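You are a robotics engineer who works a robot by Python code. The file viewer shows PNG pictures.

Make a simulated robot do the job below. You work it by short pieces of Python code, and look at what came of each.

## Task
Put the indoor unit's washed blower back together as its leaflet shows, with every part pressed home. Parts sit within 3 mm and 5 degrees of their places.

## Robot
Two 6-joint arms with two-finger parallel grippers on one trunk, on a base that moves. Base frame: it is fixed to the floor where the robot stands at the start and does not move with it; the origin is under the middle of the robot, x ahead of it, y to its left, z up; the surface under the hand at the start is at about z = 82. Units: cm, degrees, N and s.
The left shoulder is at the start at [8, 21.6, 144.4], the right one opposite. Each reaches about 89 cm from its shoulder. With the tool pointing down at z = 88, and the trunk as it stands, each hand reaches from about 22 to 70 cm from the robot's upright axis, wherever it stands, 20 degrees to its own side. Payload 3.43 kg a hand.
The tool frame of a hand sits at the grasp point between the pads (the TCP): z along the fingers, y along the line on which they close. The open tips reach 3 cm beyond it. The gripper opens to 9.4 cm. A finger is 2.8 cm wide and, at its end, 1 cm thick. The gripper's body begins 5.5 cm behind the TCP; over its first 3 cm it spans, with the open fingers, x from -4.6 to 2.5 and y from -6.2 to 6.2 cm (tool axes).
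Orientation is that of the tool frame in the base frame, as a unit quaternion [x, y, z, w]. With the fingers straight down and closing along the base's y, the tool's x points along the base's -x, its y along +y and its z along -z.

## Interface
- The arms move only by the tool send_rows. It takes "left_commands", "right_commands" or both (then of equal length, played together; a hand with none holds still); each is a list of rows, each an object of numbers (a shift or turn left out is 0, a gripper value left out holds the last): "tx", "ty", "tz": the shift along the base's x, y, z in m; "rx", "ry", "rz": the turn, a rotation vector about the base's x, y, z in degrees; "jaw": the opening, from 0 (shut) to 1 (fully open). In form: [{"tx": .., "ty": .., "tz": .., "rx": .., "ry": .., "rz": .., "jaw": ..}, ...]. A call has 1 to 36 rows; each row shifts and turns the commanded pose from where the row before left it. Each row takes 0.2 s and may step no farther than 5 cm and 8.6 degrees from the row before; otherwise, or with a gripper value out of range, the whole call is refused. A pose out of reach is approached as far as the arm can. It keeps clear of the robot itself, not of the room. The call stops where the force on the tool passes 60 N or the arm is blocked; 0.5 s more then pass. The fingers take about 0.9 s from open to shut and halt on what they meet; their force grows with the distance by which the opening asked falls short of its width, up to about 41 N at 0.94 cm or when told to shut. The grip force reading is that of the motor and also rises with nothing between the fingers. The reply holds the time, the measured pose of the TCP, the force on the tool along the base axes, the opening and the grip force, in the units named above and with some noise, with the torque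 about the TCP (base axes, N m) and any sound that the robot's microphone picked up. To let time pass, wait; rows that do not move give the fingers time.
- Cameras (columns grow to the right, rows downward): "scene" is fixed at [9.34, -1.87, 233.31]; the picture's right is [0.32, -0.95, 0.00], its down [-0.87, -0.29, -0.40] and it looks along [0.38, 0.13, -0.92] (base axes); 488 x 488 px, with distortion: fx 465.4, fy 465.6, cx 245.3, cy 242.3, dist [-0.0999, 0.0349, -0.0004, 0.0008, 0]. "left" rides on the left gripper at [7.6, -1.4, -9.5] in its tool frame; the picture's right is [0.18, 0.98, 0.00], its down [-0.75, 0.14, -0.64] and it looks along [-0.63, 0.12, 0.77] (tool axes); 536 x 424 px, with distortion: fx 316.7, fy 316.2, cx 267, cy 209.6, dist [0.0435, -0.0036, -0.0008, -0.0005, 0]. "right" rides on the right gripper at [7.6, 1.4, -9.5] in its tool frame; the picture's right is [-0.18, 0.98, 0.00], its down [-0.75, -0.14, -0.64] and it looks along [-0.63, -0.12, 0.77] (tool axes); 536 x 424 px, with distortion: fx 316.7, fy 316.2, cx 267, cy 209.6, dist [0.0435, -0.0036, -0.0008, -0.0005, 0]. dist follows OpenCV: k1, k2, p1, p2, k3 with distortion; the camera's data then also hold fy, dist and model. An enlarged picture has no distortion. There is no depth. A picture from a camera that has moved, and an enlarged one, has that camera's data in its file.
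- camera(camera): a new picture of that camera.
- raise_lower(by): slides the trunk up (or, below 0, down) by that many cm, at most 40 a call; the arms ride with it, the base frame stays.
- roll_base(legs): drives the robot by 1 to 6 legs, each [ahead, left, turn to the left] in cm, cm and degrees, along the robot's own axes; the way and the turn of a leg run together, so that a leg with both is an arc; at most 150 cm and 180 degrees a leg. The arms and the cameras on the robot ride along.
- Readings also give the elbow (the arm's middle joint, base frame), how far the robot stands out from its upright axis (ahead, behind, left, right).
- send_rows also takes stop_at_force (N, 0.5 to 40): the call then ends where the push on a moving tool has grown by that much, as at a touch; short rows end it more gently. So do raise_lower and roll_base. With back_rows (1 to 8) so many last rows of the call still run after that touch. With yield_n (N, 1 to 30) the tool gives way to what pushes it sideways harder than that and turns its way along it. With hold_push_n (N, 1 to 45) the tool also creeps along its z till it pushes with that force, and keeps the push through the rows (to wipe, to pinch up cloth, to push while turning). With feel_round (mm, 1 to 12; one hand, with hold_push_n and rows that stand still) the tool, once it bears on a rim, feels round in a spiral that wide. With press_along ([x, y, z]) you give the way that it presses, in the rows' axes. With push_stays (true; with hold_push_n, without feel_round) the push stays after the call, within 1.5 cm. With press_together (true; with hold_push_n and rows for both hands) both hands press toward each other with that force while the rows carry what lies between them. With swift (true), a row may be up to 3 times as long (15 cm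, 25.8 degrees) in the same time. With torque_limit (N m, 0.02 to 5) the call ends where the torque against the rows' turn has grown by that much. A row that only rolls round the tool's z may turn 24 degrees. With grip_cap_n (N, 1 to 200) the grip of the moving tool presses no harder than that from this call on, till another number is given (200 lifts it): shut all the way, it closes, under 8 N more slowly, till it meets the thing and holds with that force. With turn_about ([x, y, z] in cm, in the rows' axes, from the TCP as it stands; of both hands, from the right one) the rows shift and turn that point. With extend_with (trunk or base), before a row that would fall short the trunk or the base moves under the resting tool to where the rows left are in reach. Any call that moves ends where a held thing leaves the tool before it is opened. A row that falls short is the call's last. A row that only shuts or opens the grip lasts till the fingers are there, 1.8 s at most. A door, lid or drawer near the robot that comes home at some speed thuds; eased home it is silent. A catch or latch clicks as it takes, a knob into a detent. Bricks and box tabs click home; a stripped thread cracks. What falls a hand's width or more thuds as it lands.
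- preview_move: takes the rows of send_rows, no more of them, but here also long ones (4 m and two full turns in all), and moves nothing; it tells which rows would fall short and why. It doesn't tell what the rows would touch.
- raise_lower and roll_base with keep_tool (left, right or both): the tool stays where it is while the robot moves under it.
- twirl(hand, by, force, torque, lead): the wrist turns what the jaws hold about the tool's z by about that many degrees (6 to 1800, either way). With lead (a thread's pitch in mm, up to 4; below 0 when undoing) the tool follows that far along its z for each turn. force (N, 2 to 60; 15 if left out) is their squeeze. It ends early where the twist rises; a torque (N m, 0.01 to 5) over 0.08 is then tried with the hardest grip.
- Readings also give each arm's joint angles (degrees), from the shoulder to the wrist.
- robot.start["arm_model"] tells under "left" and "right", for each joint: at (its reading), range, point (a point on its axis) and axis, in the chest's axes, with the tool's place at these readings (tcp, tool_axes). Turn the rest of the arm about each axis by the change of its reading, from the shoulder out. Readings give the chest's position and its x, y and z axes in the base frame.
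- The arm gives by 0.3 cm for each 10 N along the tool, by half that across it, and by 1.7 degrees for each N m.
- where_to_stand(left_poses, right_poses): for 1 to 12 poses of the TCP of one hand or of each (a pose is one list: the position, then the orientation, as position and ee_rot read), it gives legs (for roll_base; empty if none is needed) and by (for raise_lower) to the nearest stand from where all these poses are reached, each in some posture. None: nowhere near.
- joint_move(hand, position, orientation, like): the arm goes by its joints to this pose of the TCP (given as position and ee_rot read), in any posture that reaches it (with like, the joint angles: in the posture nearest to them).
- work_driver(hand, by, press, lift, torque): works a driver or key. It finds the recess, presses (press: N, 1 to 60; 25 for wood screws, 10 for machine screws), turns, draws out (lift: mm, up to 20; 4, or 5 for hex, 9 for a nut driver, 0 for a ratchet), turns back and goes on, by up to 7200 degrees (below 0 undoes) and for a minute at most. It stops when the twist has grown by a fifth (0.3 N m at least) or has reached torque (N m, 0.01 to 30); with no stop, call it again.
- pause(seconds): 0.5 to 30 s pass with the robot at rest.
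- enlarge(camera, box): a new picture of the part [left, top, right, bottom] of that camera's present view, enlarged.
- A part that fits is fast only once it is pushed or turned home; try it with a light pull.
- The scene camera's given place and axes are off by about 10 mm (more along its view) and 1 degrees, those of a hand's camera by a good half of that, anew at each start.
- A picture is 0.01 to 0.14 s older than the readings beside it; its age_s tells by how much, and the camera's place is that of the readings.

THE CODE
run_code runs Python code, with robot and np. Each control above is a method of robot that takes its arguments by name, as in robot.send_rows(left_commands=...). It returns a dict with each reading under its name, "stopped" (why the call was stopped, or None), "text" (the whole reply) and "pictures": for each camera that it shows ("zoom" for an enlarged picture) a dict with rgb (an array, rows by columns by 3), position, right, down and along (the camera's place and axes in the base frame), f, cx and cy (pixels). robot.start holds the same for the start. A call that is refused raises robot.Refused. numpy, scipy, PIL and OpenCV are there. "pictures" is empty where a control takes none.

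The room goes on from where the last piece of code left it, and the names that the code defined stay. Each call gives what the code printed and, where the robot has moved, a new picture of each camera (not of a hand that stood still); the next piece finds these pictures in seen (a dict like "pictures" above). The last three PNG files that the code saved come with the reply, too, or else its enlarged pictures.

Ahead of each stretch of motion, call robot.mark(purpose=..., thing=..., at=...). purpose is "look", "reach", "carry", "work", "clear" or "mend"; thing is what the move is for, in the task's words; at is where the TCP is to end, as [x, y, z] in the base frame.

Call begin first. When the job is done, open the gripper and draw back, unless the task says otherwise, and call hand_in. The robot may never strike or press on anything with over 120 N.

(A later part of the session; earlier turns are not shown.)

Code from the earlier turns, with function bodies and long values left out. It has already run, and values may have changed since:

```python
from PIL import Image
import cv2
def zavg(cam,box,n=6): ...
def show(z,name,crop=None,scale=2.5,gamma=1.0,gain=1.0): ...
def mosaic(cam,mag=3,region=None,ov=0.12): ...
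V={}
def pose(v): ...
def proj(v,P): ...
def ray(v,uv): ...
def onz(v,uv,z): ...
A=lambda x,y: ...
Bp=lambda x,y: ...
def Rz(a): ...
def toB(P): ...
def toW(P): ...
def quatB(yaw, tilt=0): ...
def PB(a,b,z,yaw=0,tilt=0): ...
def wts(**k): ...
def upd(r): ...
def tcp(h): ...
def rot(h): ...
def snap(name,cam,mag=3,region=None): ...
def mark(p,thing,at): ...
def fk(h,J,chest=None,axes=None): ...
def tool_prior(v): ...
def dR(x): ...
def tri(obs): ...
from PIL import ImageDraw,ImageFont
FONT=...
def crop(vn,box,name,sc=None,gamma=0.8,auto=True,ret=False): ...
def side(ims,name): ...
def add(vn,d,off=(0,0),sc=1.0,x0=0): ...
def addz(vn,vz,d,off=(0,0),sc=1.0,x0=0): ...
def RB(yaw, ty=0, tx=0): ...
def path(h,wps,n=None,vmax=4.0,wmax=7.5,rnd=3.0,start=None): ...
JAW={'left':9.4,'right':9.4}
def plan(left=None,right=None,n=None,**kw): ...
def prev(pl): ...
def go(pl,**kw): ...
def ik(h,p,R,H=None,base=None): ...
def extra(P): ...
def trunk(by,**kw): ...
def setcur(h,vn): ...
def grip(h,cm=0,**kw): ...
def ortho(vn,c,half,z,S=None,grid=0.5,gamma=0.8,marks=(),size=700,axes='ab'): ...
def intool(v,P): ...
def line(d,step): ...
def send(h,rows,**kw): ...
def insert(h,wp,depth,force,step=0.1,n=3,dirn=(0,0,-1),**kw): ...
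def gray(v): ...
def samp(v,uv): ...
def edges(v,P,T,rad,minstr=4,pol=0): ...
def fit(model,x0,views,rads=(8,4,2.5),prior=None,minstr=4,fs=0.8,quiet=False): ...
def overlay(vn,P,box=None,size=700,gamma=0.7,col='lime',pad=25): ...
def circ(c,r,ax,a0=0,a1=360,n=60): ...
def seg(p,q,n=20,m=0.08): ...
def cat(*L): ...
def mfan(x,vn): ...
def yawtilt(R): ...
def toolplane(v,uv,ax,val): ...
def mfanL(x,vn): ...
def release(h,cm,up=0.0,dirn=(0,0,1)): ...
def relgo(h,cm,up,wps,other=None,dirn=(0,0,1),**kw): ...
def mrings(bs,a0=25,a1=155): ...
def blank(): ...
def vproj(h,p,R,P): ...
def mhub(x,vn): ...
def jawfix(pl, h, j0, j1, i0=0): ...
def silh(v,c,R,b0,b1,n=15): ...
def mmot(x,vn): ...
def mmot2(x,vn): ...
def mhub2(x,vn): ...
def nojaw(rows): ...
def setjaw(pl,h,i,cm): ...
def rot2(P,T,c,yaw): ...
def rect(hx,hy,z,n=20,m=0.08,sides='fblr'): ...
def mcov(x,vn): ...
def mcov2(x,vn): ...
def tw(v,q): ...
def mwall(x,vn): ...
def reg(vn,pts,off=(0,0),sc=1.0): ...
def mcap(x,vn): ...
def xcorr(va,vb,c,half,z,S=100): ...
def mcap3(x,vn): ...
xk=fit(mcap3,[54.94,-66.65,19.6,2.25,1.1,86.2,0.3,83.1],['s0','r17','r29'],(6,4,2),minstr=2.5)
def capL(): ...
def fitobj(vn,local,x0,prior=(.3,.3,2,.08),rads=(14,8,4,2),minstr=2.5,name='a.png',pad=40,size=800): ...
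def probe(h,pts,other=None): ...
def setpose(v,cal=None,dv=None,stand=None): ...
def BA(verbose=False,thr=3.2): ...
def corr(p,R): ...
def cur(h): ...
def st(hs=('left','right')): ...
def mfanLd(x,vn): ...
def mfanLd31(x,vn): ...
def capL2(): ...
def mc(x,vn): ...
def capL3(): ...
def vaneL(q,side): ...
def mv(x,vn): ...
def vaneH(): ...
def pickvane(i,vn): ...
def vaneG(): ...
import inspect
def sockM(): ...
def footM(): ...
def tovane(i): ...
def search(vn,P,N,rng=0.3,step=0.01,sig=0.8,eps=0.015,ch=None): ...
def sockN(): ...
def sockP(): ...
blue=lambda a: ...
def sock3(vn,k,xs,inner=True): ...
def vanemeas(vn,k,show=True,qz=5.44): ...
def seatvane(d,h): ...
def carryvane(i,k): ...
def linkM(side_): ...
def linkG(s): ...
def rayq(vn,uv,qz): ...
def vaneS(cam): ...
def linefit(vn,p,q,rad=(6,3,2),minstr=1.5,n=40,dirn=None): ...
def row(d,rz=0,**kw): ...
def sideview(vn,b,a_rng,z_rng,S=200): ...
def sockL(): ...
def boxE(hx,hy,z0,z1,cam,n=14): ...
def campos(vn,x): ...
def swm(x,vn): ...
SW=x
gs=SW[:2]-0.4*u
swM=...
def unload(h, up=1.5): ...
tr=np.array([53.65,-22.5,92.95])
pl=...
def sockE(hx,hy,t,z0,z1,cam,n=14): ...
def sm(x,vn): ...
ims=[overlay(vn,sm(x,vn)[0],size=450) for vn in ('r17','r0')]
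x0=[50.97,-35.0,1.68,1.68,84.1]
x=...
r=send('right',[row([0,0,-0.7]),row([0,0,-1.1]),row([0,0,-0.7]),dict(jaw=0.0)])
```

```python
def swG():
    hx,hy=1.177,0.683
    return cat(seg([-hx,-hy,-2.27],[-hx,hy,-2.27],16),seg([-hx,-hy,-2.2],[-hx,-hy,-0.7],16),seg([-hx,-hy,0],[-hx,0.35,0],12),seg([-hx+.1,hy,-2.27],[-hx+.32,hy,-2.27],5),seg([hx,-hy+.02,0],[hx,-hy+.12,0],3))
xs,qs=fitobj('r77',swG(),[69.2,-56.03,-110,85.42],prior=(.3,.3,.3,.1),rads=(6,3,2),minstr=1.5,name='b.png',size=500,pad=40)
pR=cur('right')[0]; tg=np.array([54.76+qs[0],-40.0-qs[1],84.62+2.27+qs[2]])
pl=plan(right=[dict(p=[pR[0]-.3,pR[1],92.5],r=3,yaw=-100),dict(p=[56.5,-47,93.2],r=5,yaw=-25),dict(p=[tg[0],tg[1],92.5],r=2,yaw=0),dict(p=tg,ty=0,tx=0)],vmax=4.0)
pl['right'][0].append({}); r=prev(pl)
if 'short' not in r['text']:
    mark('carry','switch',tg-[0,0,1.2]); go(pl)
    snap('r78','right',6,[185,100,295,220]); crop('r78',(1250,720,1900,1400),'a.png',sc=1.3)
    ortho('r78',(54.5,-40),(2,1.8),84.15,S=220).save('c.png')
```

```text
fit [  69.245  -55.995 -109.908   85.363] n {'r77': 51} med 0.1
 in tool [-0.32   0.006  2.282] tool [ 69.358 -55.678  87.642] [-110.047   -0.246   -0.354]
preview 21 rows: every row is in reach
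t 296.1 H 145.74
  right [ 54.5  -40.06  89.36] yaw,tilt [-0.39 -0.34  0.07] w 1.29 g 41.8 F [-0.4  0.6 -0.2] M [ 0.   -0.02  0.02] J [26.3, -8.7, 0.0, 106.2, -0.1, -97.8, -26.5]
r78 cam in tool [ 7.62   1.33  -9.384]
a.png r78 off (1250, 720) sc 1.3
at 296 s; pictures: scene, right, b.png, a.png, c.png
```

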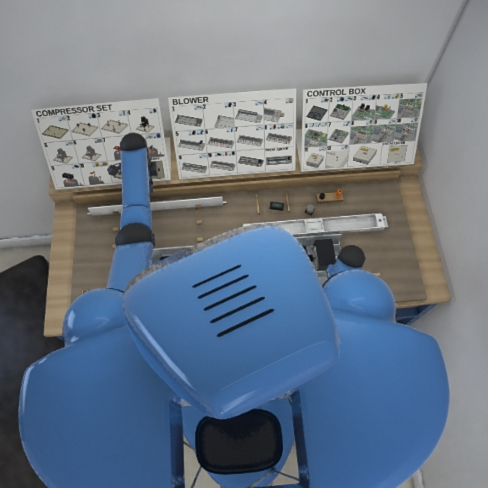

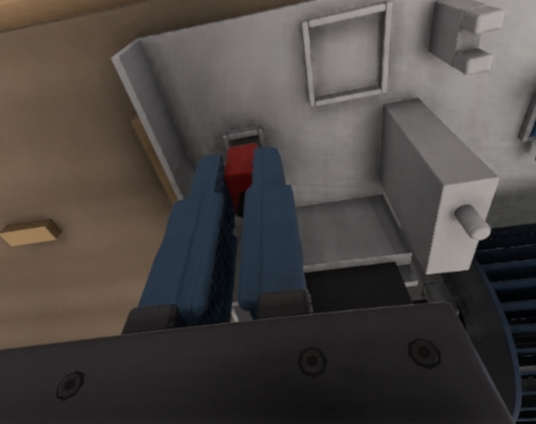

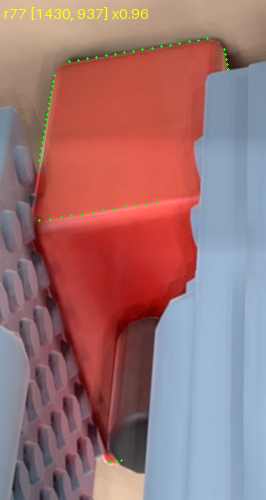

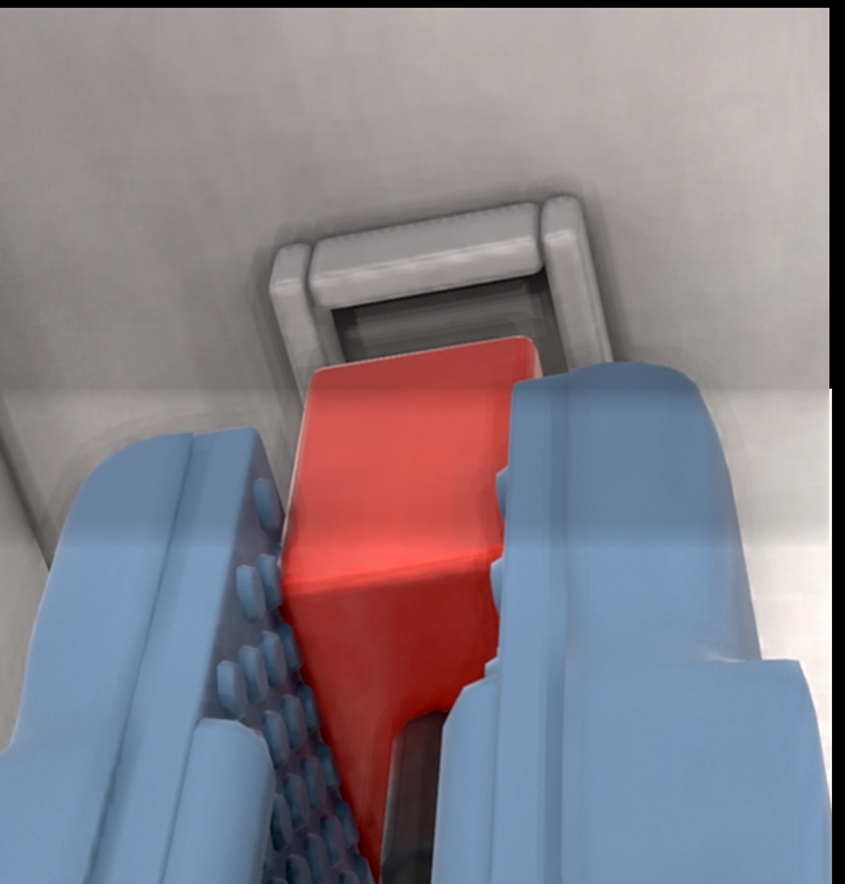

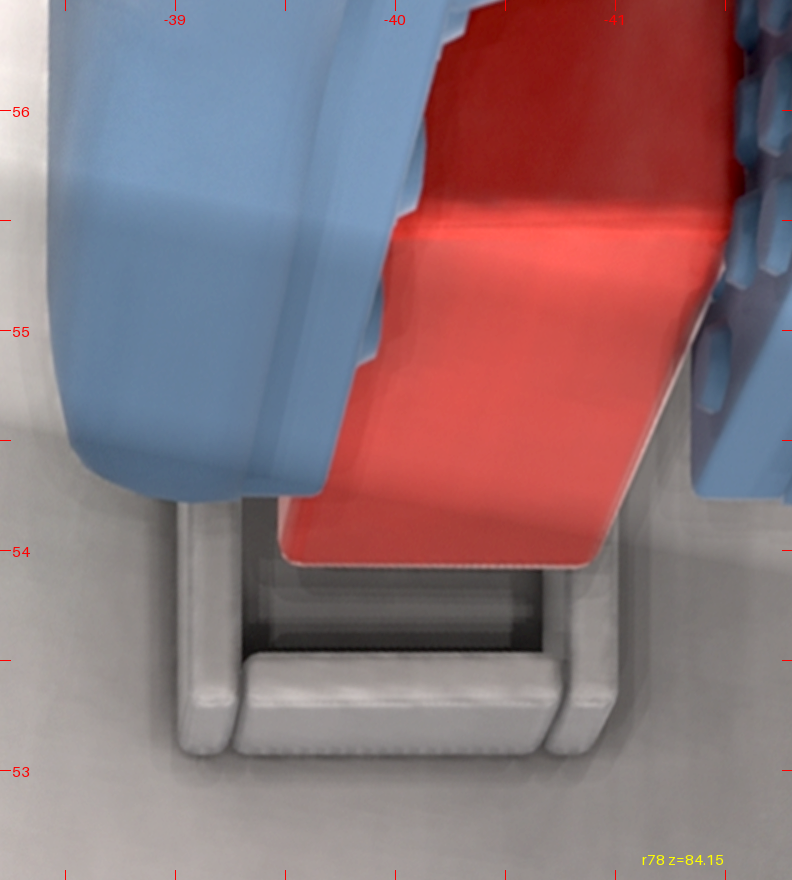

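```python
snap('r78b','right',4,[270,0,536,290])
def ssM():
    return cat(seg([-1.25,-0.6,-0.05],[-1.25,0.6,-0.05],16),seg([-1.35,1.0,-0.05],[-0.7,1.0,-0.05],14),seg([-1.35,-1.0,-0.05],[-0.9,-1.0,-0.05],14),seg([-1.15,0.73,-0.05],[-0.7,0.73,-0.05],10))
x,q=fitobj('r78',ssM(),[54.81,-40.015,0,84.15],prior=(.3,.3,.1,.2),rads=(3,2),minstr=1.5,name='a.png',size=500)
sb=qs+[0,0,2.27]; e=q-sb; print('socket - switch',e)
mark('work','switch',[54.5,-40.0,87.95])
r=send('right',[row([-e[0],e[1],-0.2],0.3),row([0,0,-0.15])]+line([0,0,-2.0],0.15)+[{},{}],stop_at_force=17)
snap('r79','right',6,[185,100,295,220]); crop('r79',(1250,720,1900,1400),'b.png',sc=1.1)
```

```text
r78b cam in tool [ 7.62   1.33  -9.384]
fit [ 54.798 -40.016  -0.004  84.174] n {'r78': 54} med 0.05
 in tool [-0.345  0.062  5.161] tool [ 54.489 -40.078  89.337] [-0.384 -0.402  0.032]
socket - switch [-0.024  0.055  0.61 ]
t 299.6 H 145.78
  right [ 54.41 -39.92  88.08] yaw,tilt [ 0.08  0.2  -0.16] w 1.29 g 40.9 F [-0.5 -0.8  3.6] M [ 0.05 -0.04 -0.02] J [26.3, -9.1, 0.0, 104.4, 0.0, -95.1, -27.0]
  >> heard: snap
  >> stopped in row 15 (right hand): the force on the tool changed by as much as was asked; the commanded pose now lies on the row's line, as far along as the tool got
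r79 cam in tool [ 7.657  1.295 -9.39 ]
b.png r79 off (1250, 720) sc 1.1
at 300 s; pictures: scene, right, a.png, b.png
```

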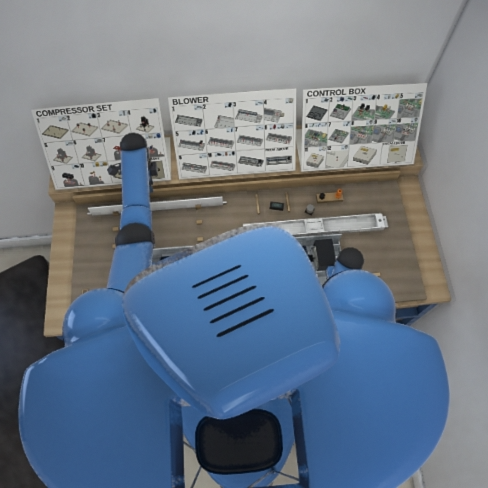

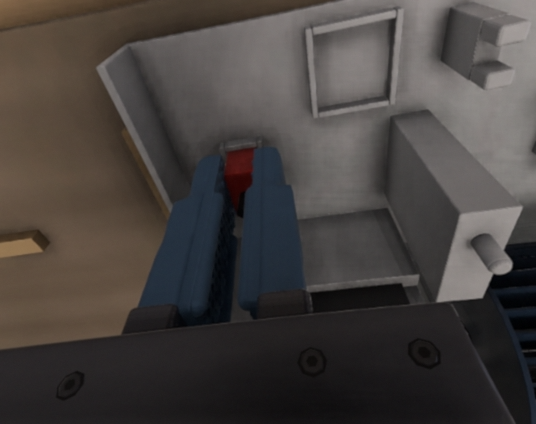

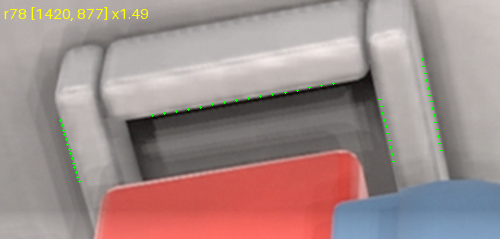

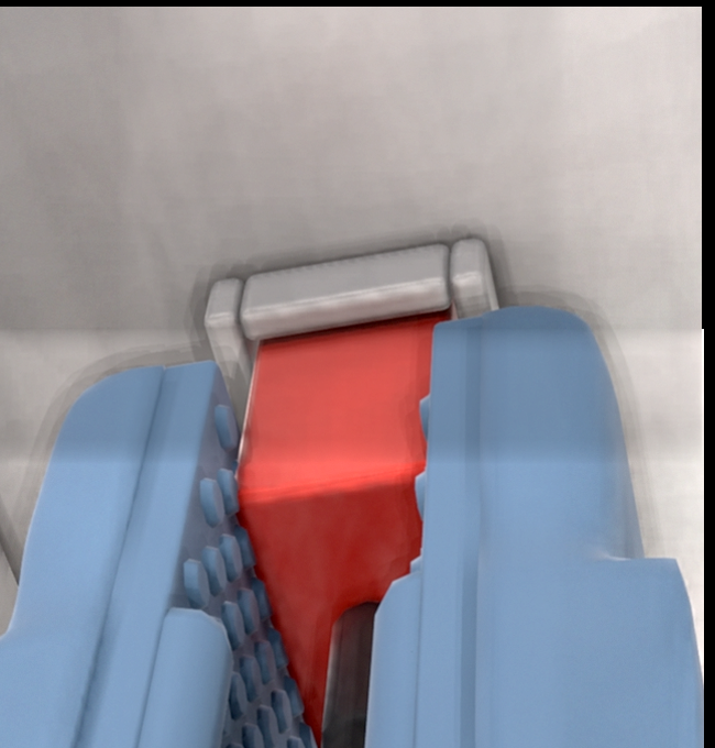

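```python
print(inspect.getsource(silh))
def cylE(r,z0,z1,cam):
    d=np.hypot(cam[0],cam[1]); t0=np.arctan2(cam[1],cam[0]); E=[circ([0,0,z1],r,'z',n=40)]
    if d>r:
        dt=np.arccos(r/d)
        for s in (-1,1):
            p=r*np.array([np.cos(t0+s*dt),np.sin(t0+s*dt),0]); E.append(seg(p+[0,0,z0],p+[0,0,z1],12))
    return cat(*E)
def visible(E,cam,r,z0,z1):
    """drop points hidden by an upright cylinder at the origin"""
    P,T=E; t=np.linspace(0.002,0.3,120)[:,None,None]; Q=P+(cam-P)*t
    hid=((np.hypot(Q[...,0],Q[...,1])<r+0.08)&(Q[...,2]>z0+0.02)&(Q[...,2]<z1)).any(0); return ~hid
x0=[84.27,-35.47,-33,1.38,83.7,1.25,85.67]; c0=campos('r1',x0); m0=visible(boxE(1.38,1.38,83.1,83.7,c0),c0,1.25,83.7,85.67)
def stm(x,vn):
    P,T=boxE(x[3],x[3],83.1,x[4],c0); return rot2(*cat((P[m0],T[m0]),cylE(x[5],84.0,x[6],c0)),x[:2],x[2])
x=fit(stm,x0,['r1'],(8,4,2),prior=(1,1,10,.2,.2,.2,.3),minstr=1.5); SP=x
x0=[50.97,-35.03,1.69,1.69,84.0]; xk=fit(sm,x0,['r78b'],(8,4,2),prior=(.5,.5,.2,.2,.4),minstr=1.5)
side([overlay('r1',stm(SP,0)[0],size=600),overlay('r78b',sm(xk,'r78b')[0],size=600)],'a.png')
crop('r78b',(1750,80,2200,450),'b.png',sc=2.4)
```

```text
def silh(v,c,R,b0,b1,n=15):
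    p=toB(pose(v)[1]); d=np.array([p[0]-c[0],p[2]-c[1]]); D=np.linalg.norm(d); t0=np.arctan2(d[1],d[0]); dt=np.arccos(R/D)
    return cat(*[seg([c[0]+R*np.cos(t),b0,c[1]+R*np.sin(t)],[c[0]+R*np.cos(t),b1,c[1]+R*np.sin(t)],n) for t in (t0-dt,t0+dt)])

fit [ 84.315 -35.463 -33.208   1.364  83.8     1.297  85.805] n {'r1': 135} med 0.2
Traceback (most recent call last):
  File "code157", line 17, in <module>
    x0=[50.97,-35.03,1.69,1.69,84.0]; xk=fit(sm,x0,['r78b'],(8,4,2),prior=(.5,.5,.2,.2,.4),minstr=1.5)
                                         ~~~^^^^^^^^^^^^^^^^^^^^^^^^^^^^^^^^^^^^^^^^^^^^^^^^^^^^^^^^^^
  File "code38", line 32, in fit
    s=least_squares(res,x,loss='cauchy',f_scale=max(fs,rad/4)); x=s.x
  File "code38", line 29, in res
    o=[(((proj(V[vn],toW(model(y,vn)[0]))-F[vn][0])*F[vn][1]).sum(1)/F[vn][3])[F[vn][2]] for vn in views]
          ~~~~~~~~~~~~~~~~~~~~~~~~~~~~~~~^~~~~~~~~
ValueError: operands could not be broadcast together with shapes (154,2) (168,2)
at 300 s; pictures: none, as the robot has not moved
```

```python
c1=campos('r78b',[50.97,-35.03,0])
def sm2(x,vn): return rot2(*cat(rect(x[2],x[3],x[4]-0.04),rect(x[2]-.26,x[3]-.26,x[4]-0.04)),x[:2],0)
xk=fit(sm2,[50.97,-35.03,1.69,1.69,84.0],['r78b'],(6,3,2),prior=(.5,.5,.2,.2,.03),minstr=1.5)
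side([overlay('r1',stm(SP,0)[0],size=600),ortho('r78b',(51,-34),(2.5,3.5),84.0,S=120)],'a.png')
snap('r79b','right',6,[425,0,536,110])
side([crop('r78b',(1750,80,2200,450),None,2,ret=True),crop('r79b',(2700,120,3340,700),None,1.3,ret=True)],'b.png')
side([ortho(vn,(50.8,-31.2),(1.6,1.2),z,S=160) for z in (86.5,) for vn in ('r78b','r79b','r0','l58b')],'c.png')
```

```text
fit [ 51.012 -35.058   1.737   1.703  84.001] n {'r78b': 125} med 0.41
r79b cam in tool [ 7.657  1.295 -9.39 ]
at 300 s; pictures: a.png, b.png, c.png
```

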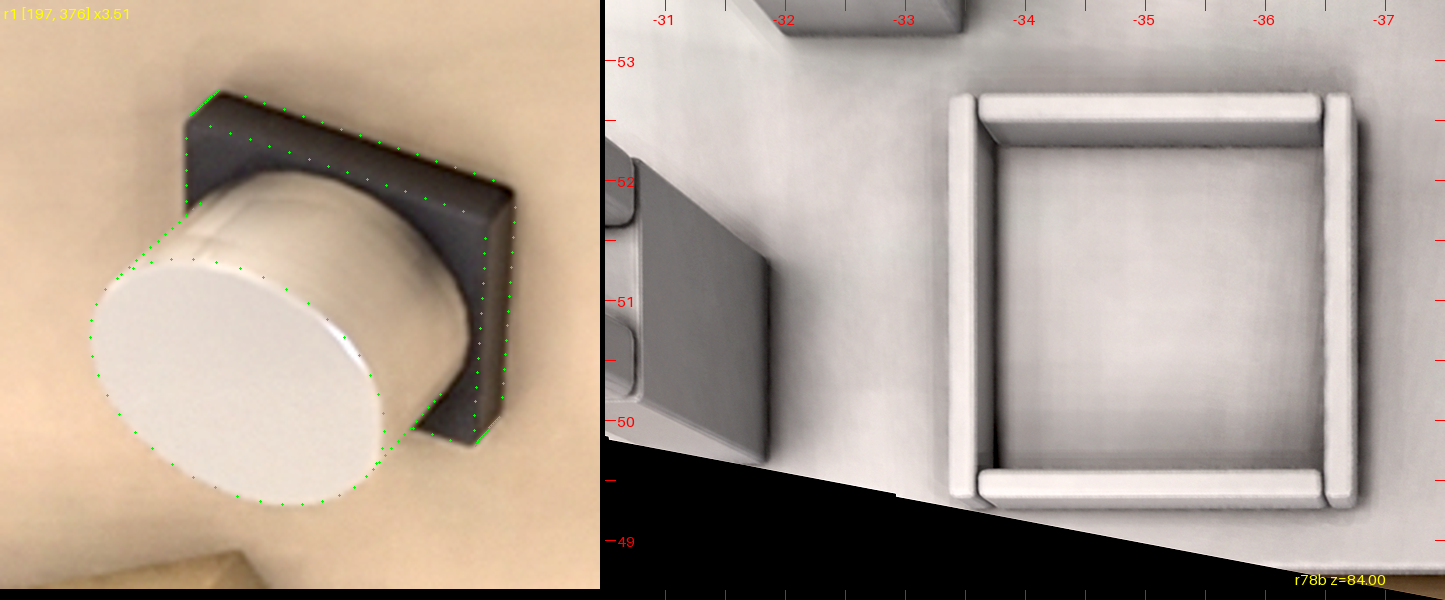

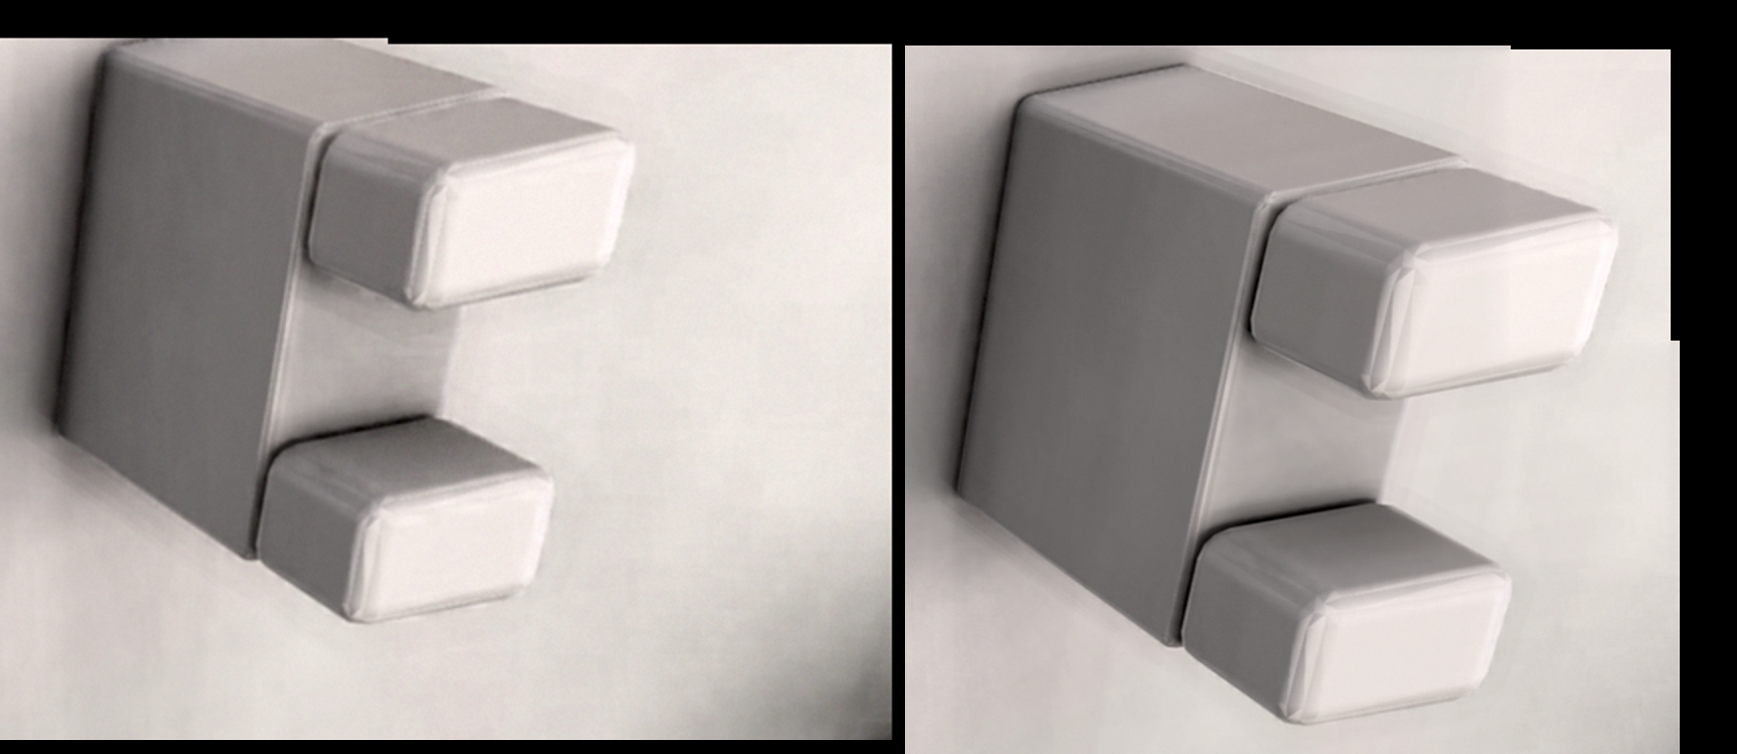

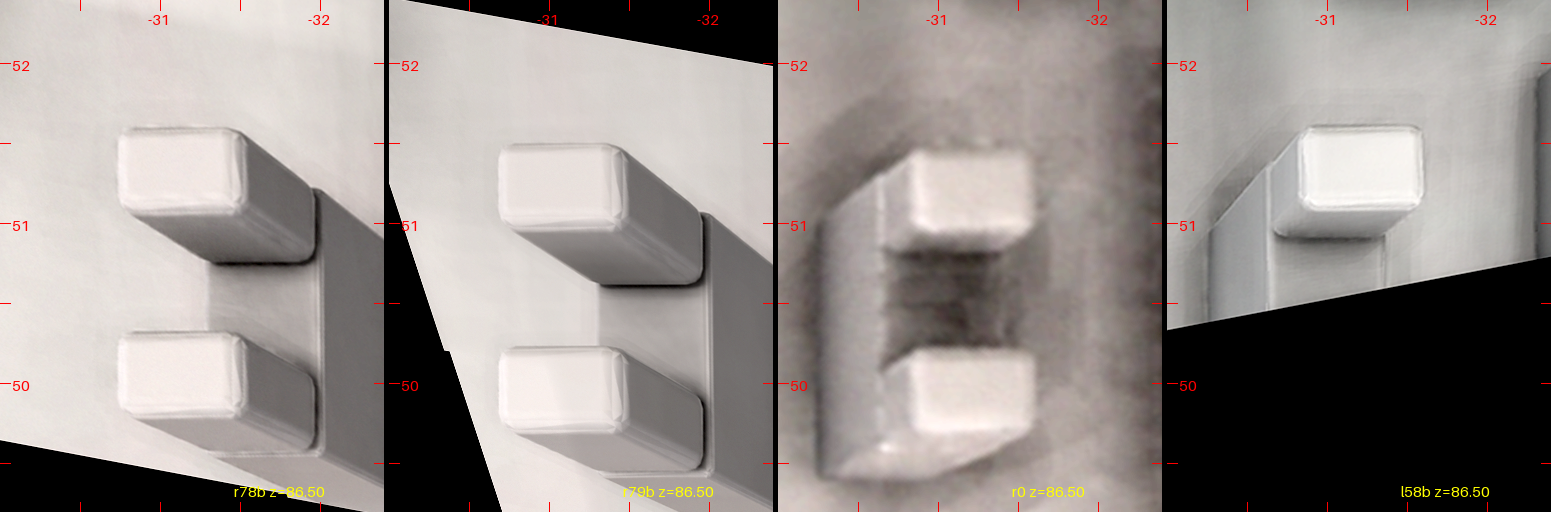

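```python
mark('clear','switch',cur('right')[0]+[0,0,5]); r=grip('right',2.5)
pR=cur('right')[0]
pl=plan(right=[dict(p=[pR[0],pR[1],97.0],r=3.5),dict(p=[66,-38.5,99.3],r=6),dict(p=[SP[0],SP[1],99.3],yaw=-33.2,ty=0,tx=0)],vmax=4.2)
setjaw(pl,'right',5,3.8); r=prev(pl)
if 'short' not in r['text']:
    mark('reach','stepper',[SP[0],SP[1],87.6]); go(pl)
    snap('r80','right',3); crop('r80',(60,60,1660,1060),'a.png',sc=1)
    r=trunk(-9)
    snap('r81','right',5,[170,50,340,230]); snap('l73','left',3)
    V['s10']=mosaic('scene',6,[70,180,420,290]); V['s10']['name']='s10'
    crop('r81',(950,350,1800,1250),'b.png',sc=1)
    ortho('s10',(85,-5),(12,55),85.5,S=17).save('c.png')
```

```text
t 300.4 H 145.79
  right [ 54.5  -40.05  88.  ] yaw,tilt [ 0.08 -0.27 -0.18] w 2.48 g 0.0 F [-0.  -0.1  1.1] M [-0.02 -0.    0.01] J [26.2, -8.9, 0.0, 104.1, -0.2, -95.4, -26.8]
preview 14 rows: every row is in reach
t 303.6 H 145.68
  right [ 84.28 -35.23  99.35] yaw,tilt [-33.13  -0.15   0.21] w 3.78 g 0.1 F [ 0.1 -0.6  0.3] M [-0.    0.02 -0.01] J [8.4, 38.0, 0.0, 59.4, 0.2, -97.5, 24.2]
r80 cam in tool [ 7.537  1.31  -9.427]
a.png r80 off (60, 60) sc 1
t 305.2 H 136.95
  left [89.8  19.7  92.76] yaw,tilt [-89.48  -0.19  -0.13] w 1.99 g 0.0 F [ 0.9 -0.7  0.3] M [ 0.   -0.01  0.01] J [3.3, 49.5, 0.0, 41.9, 0.1, -91.6, -92.4]
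  right [ 84.37 -35.33  90.46] yaw,tilt [-33.01   0.05   0.1 ] w 3.78 g 0.1 F [-1.6 -0.1  0.8] M [-0.03  0.03  0.01] J [8.4, 38.0, 0.0, 59.0, 0.2, -97.0, 24.2]
r81 cam in tool [ 7.83   1.459 -9.346]
l73 cam in tool [ 7.602 -1.389 -9.622]
b.png r81 off (950, 350) sc 1
at 305 s; pictures: scene, right, left, a.png, b.png, c.png
```

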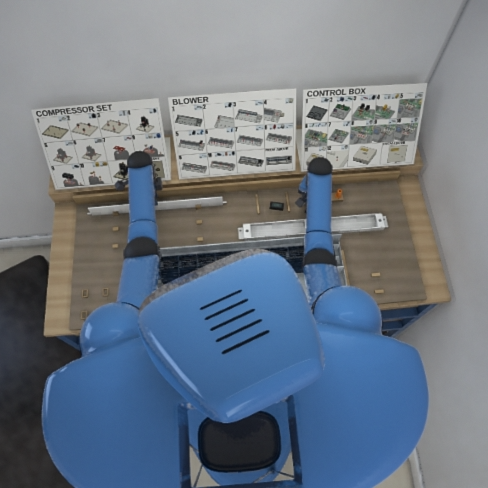

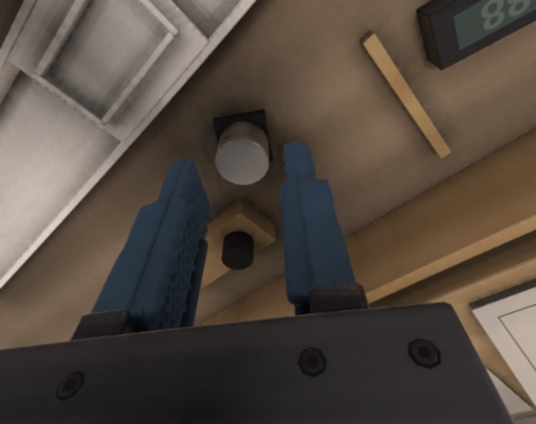

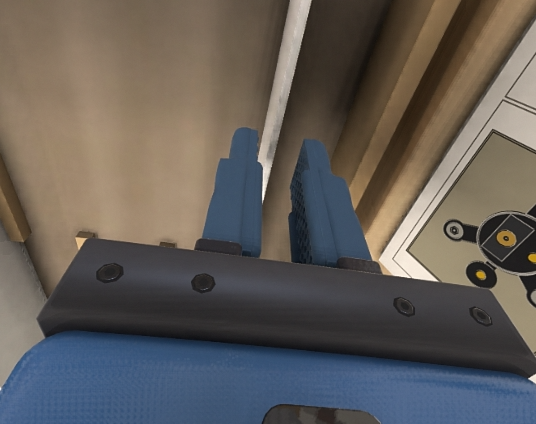

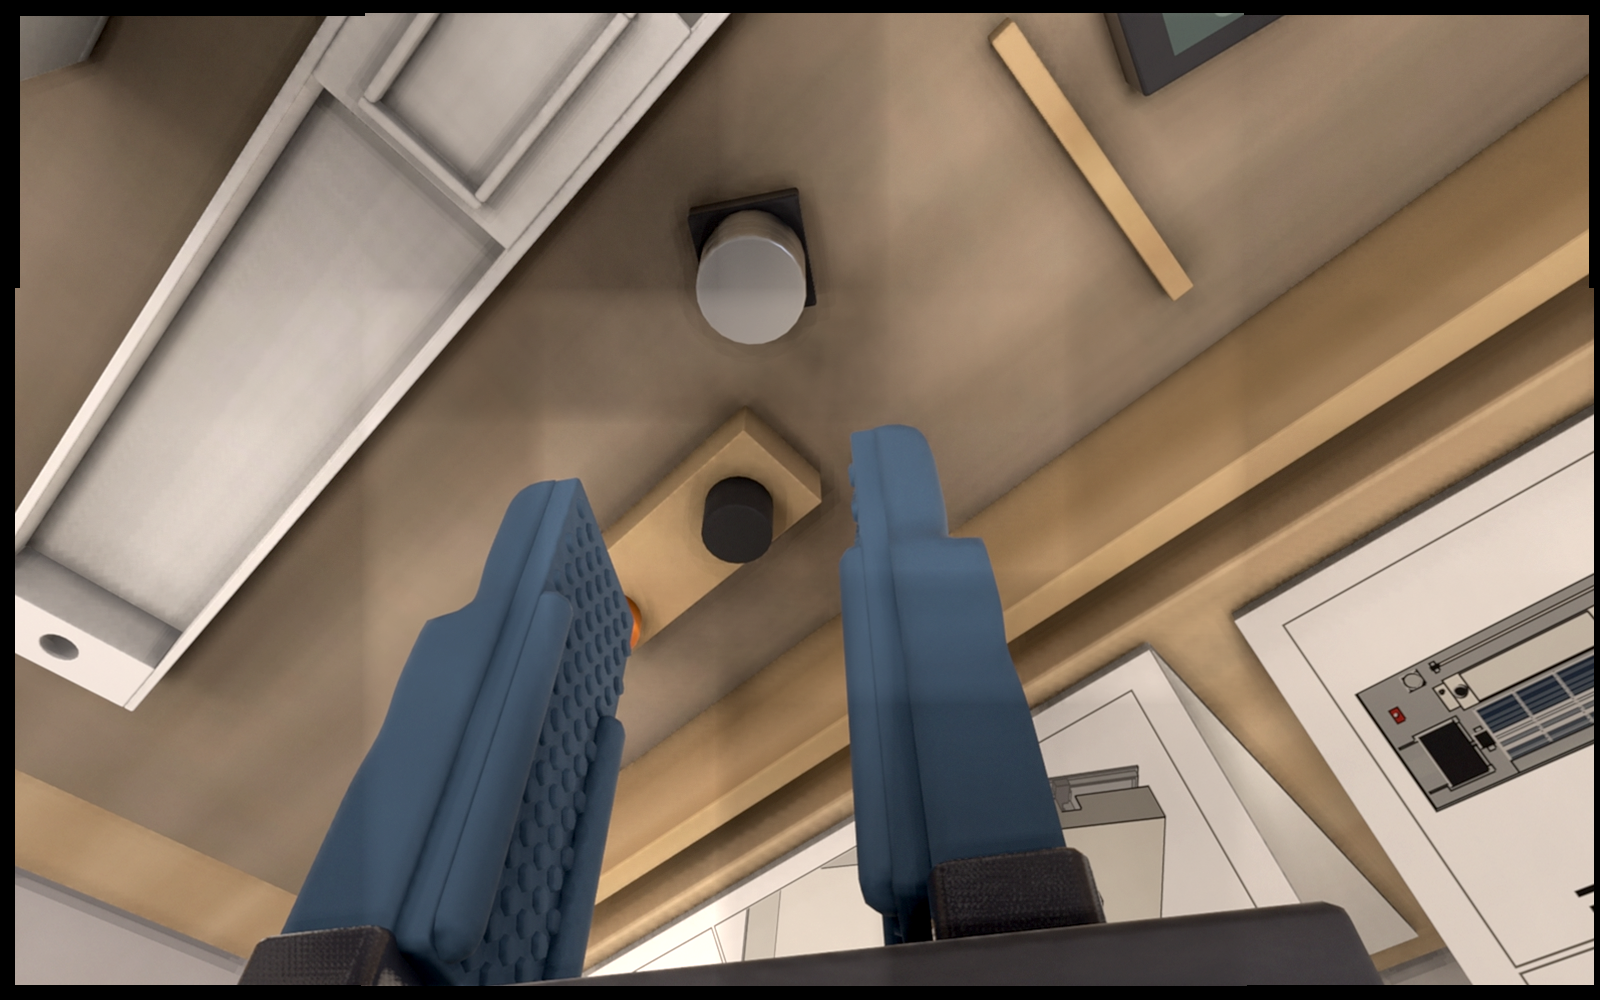

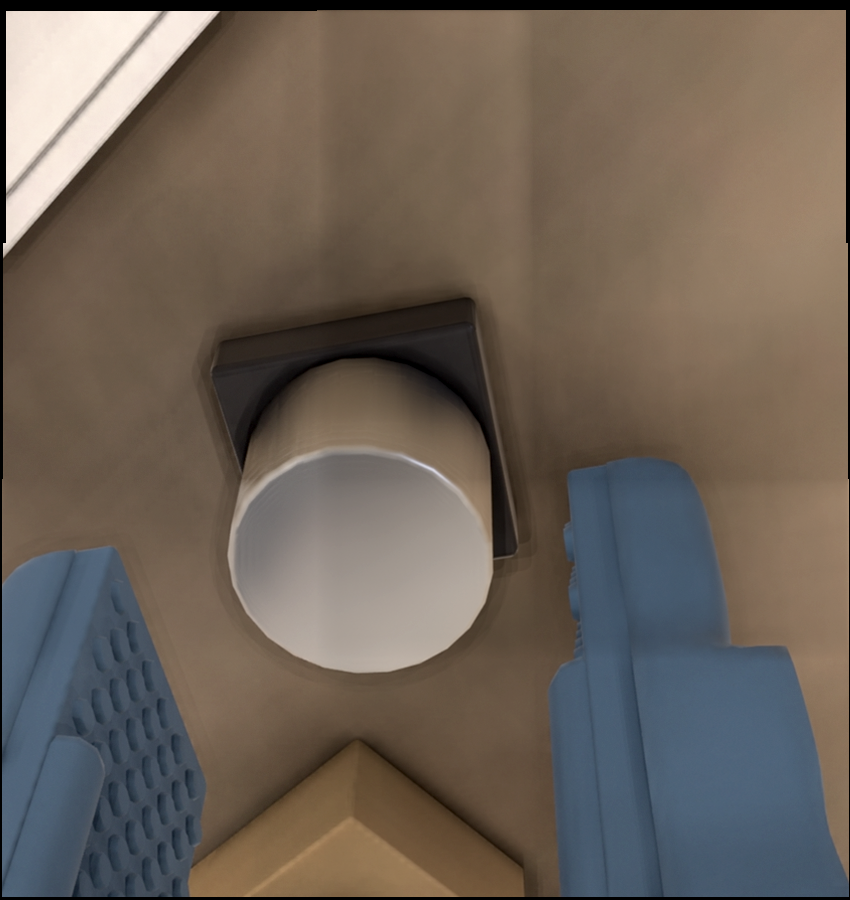

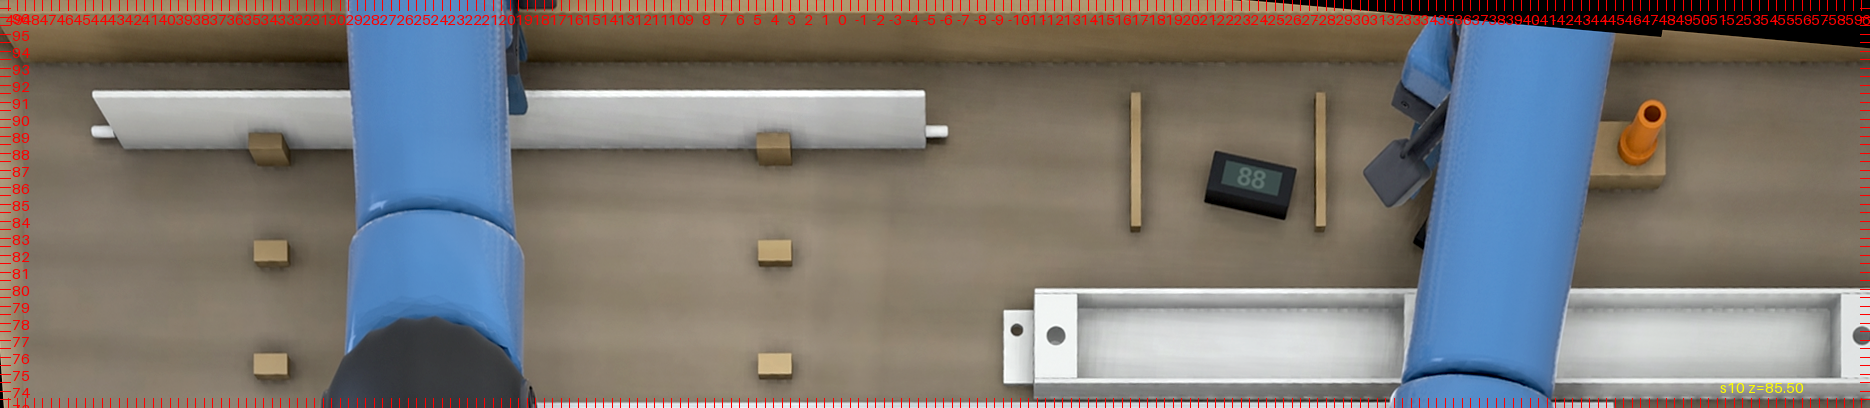

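```python
def stM(vn,x):
    c=campos(vn,x)-[0,0,85.72]; P,T=boxE(1.38,1.38,-2.62,-2.02,c); m=visible((P,T),c,1.3,-2.02,0)
    return cat((P[m],T[m]),cylE(1.295,-1.7,0,c))
xs,qs=fitobj('r81',stM('r81',SP),[SP[0],SP[1],-33.2,85.72],prior=(.3,.3,1,.1),rads=(6,3,2),minstr=1.5,name=None)
im1=overlay('r81',rot2(*stM('r81',SP),xs[:2],xs[2])[0]+[0,0,xs[3]],size=500)
def frontview(vn,a,b_rng,z_rng,S=100):
    v=V[vn]; setpose(v); bb=np.arange(b_rng[1],b_rng[0],-1/S); zz=np.arange(z_rng[1],z_rng[0],-1/S)
    P=np.stack([np.full((len(zz),len(bb)),a),np.repeat(bb[None],len(zz),0),np.repeat(zz[:,None],len(bb),1)],-1)
    uv=proj(v,toW(P)).astype(np.float32); im=Image.fromarray(cv2.remap(v['rgb'],uv[...,0],uv[...,1],cv2.INTER_CUBIC)); d=ImageDraw.Draw(im)
    for z in np.arange(np.ceil(z_rng[0]),z_rng[1],1): y=(z_rng[1]-z)*S; d.line([0,y,14,y],fill='red'); d.text((16,y-8),'%g'%z,fill='red',font=FONT)
    for b in np.arange(np.ceil(b_rng[0]),b_rng[1],1): x=(b_rng[1]-b)*S; d.line([x,0,x,12],fill='red'); d.text((x-10,12),'%g'%b,fill='red',font=FONT)
    return im
side([im1,ortho('l73',(89.8,22),(1.5,5),88.65,S=90)],'a.png')
side([frontview('r1',89.75,(-7,-2),(82.3,89.8),90),frontview('s10',89.75,(-7,-2),(82.3,89.8),90),frontview('s10',89.75,(41,46),(82.3,89.8),90)],'b.png')
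for vn in ('l72','l73'):
    print(vn,[linefit(vn,[a,25.3,88.6],[a,19.8,88.6],rad=(5,3,2)) for a in (89.6,90.0)])
```

```text
fit [ 84.29  -35.528 -33.454  85.86 ] n {'r81': 138} med 0.36
 in tool [-0.089 -0.232  4.571] tool [ 84.334 -35.296  90.432] [-32.985   0.099   0.141]
l72 [(array([89.487, 25.3  , 88.6  ]), array([89.467, 19.8  , 88.6  ]), np.float64(-90.21059144338115)), (array([89.849, 25.3  , 88.6  ]), array([89.853, 19.8  , 88.6  ]), np.float64(-89.95659652332783))]
l73 [(array([89.491, 25.3  , 88.6  ]), array([89.536, 19.8  , 88.6  ]), np.float64(-89.53178096600027)), (array([90. , 25.3, 88.6]), array([90. , 19.8, 88.6]), np.float64(-90.0))]
at 305 s; pictures: a.png, b.png
```

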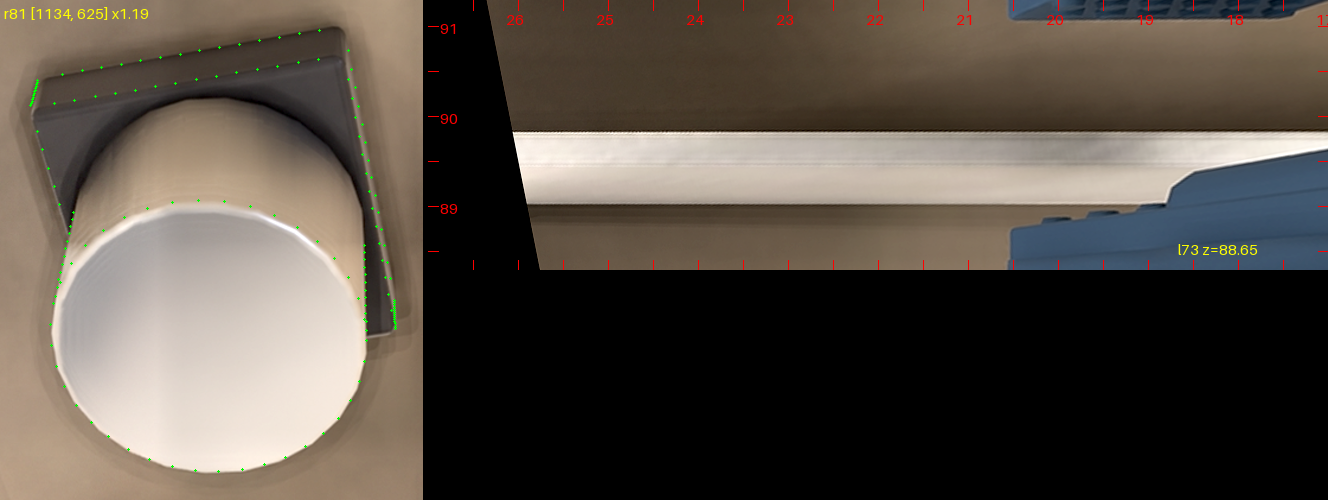

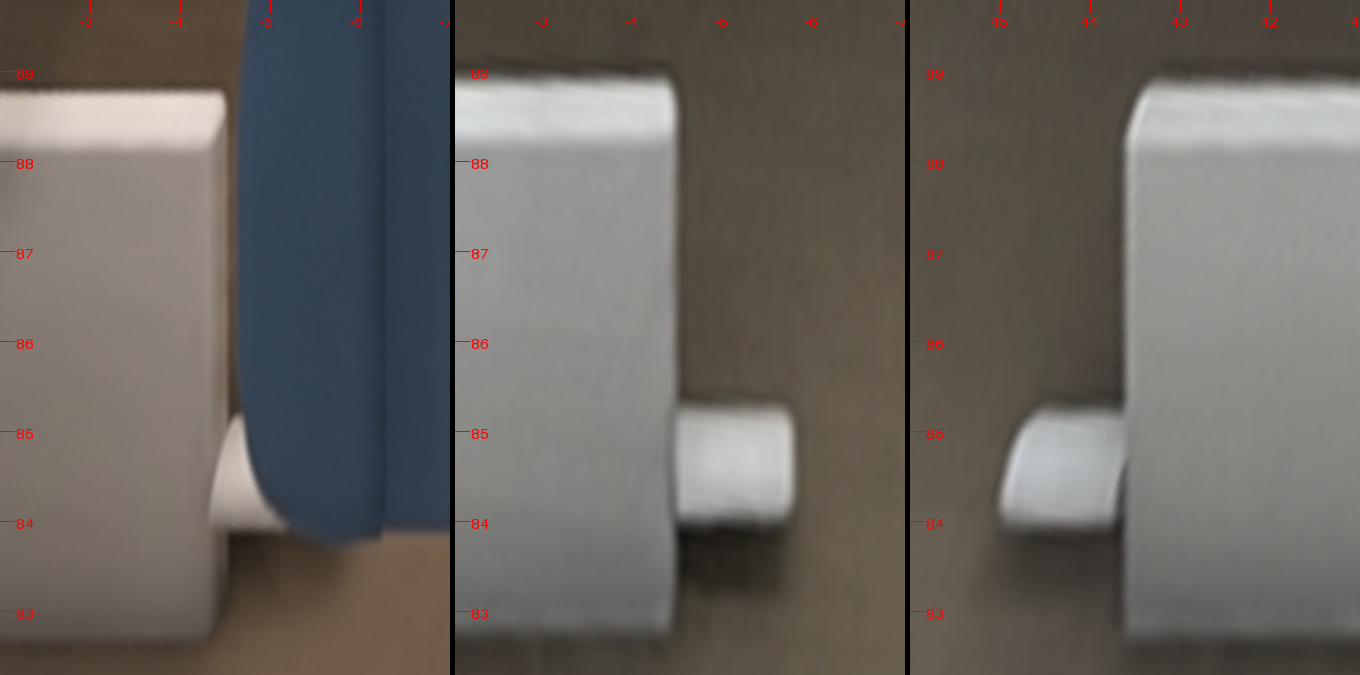

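```python
setcur('left','l73'); setcur('right','r81')
tl=np.array([89.67,19.55,89.9]); tr=np.array([xs[0],xs[1],xs[3]+1.87])
pl=plan(left=[dict(p=tl,yaw=-90,ty=0,tx=0)],right=[dict(p=tr,yaw=xs[2],ty=0,tx=0)],n=4); r=prev(pl)
if 'short' not in r['text']:
    mark('reach','flap and stepper',tl); go(pl)
    r=upd(robot.send_rows(left_commands=[dict(jaw=0.0)],right_commands=[dict(jaw=0.0)])); JAW['left']=JAW['right']=0; st()
    snap('r82','right',6,[180,100,300,235]); snap('l74','left',3)
    crop('r82',(1200,720,1920,1500),'a.png',sc=1.2)
    V['s11']=mosaic('scene',6,[70,150,240,230]); V['s11']['name']='s11'; ortho('s11',(90,19.5),(8,28),88.6,S=30).save('b.png')
```

```text
preview 4 rows: every row is in reach
t 306.5 H 136.94
  left [89.64 19.6  90.04] yaw,tilt [-89.48  -0.19  -0.13] w 1.99 g 0.1 F [ 0.2 -0.3 -0.1] M [ 0.02  0.02 -0.04] J [3.2, 50.4, 0.0, 35.0, 0.1, -85.6, -92.3]
  right [ 84.14 -35.5   87.7 ] yaw,tilt [-33.47   0.01   0.26] w 3.78 g 0.1 F [-0.6  0.5  0.7] M [ 0.01 -0.03  0.05] J [8.7, 38.1, 0.0, 53.9, 0.2, -92.1, 24.4]
t 307.6 H 136.94
  left [89.68 19.6  89.99] yaw,tilt [-90.05  -0.19  -0.12] w 0.31 g 40.7 F [-0.4 -0.4 -0.2] M [-0.03 -0.01  0.03] J [3.2, 50.5, 0.0, 34.7, 0.1, -85.4, -92.8]
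  right [ 84.17 -35.49  87.66] yaw,tilt [-33.47   0.01   0.26] w 2.43 g 40.6 F [-0.2 -0.2 -0.2] M [-0.    0.01  0.01] J [8.7, 38.2, 0.0, 53.8, 0.2, -92.0, 24.4]
r82 cam in tool [ 7.598  1.345 -9.517]
l74 cam in tool [ 7.502 -1.514 -9.291]
a.png r82 off (1200, 720) sc 1.2
at 308 s; pictures: scene, right, left, a.png, b.png
```

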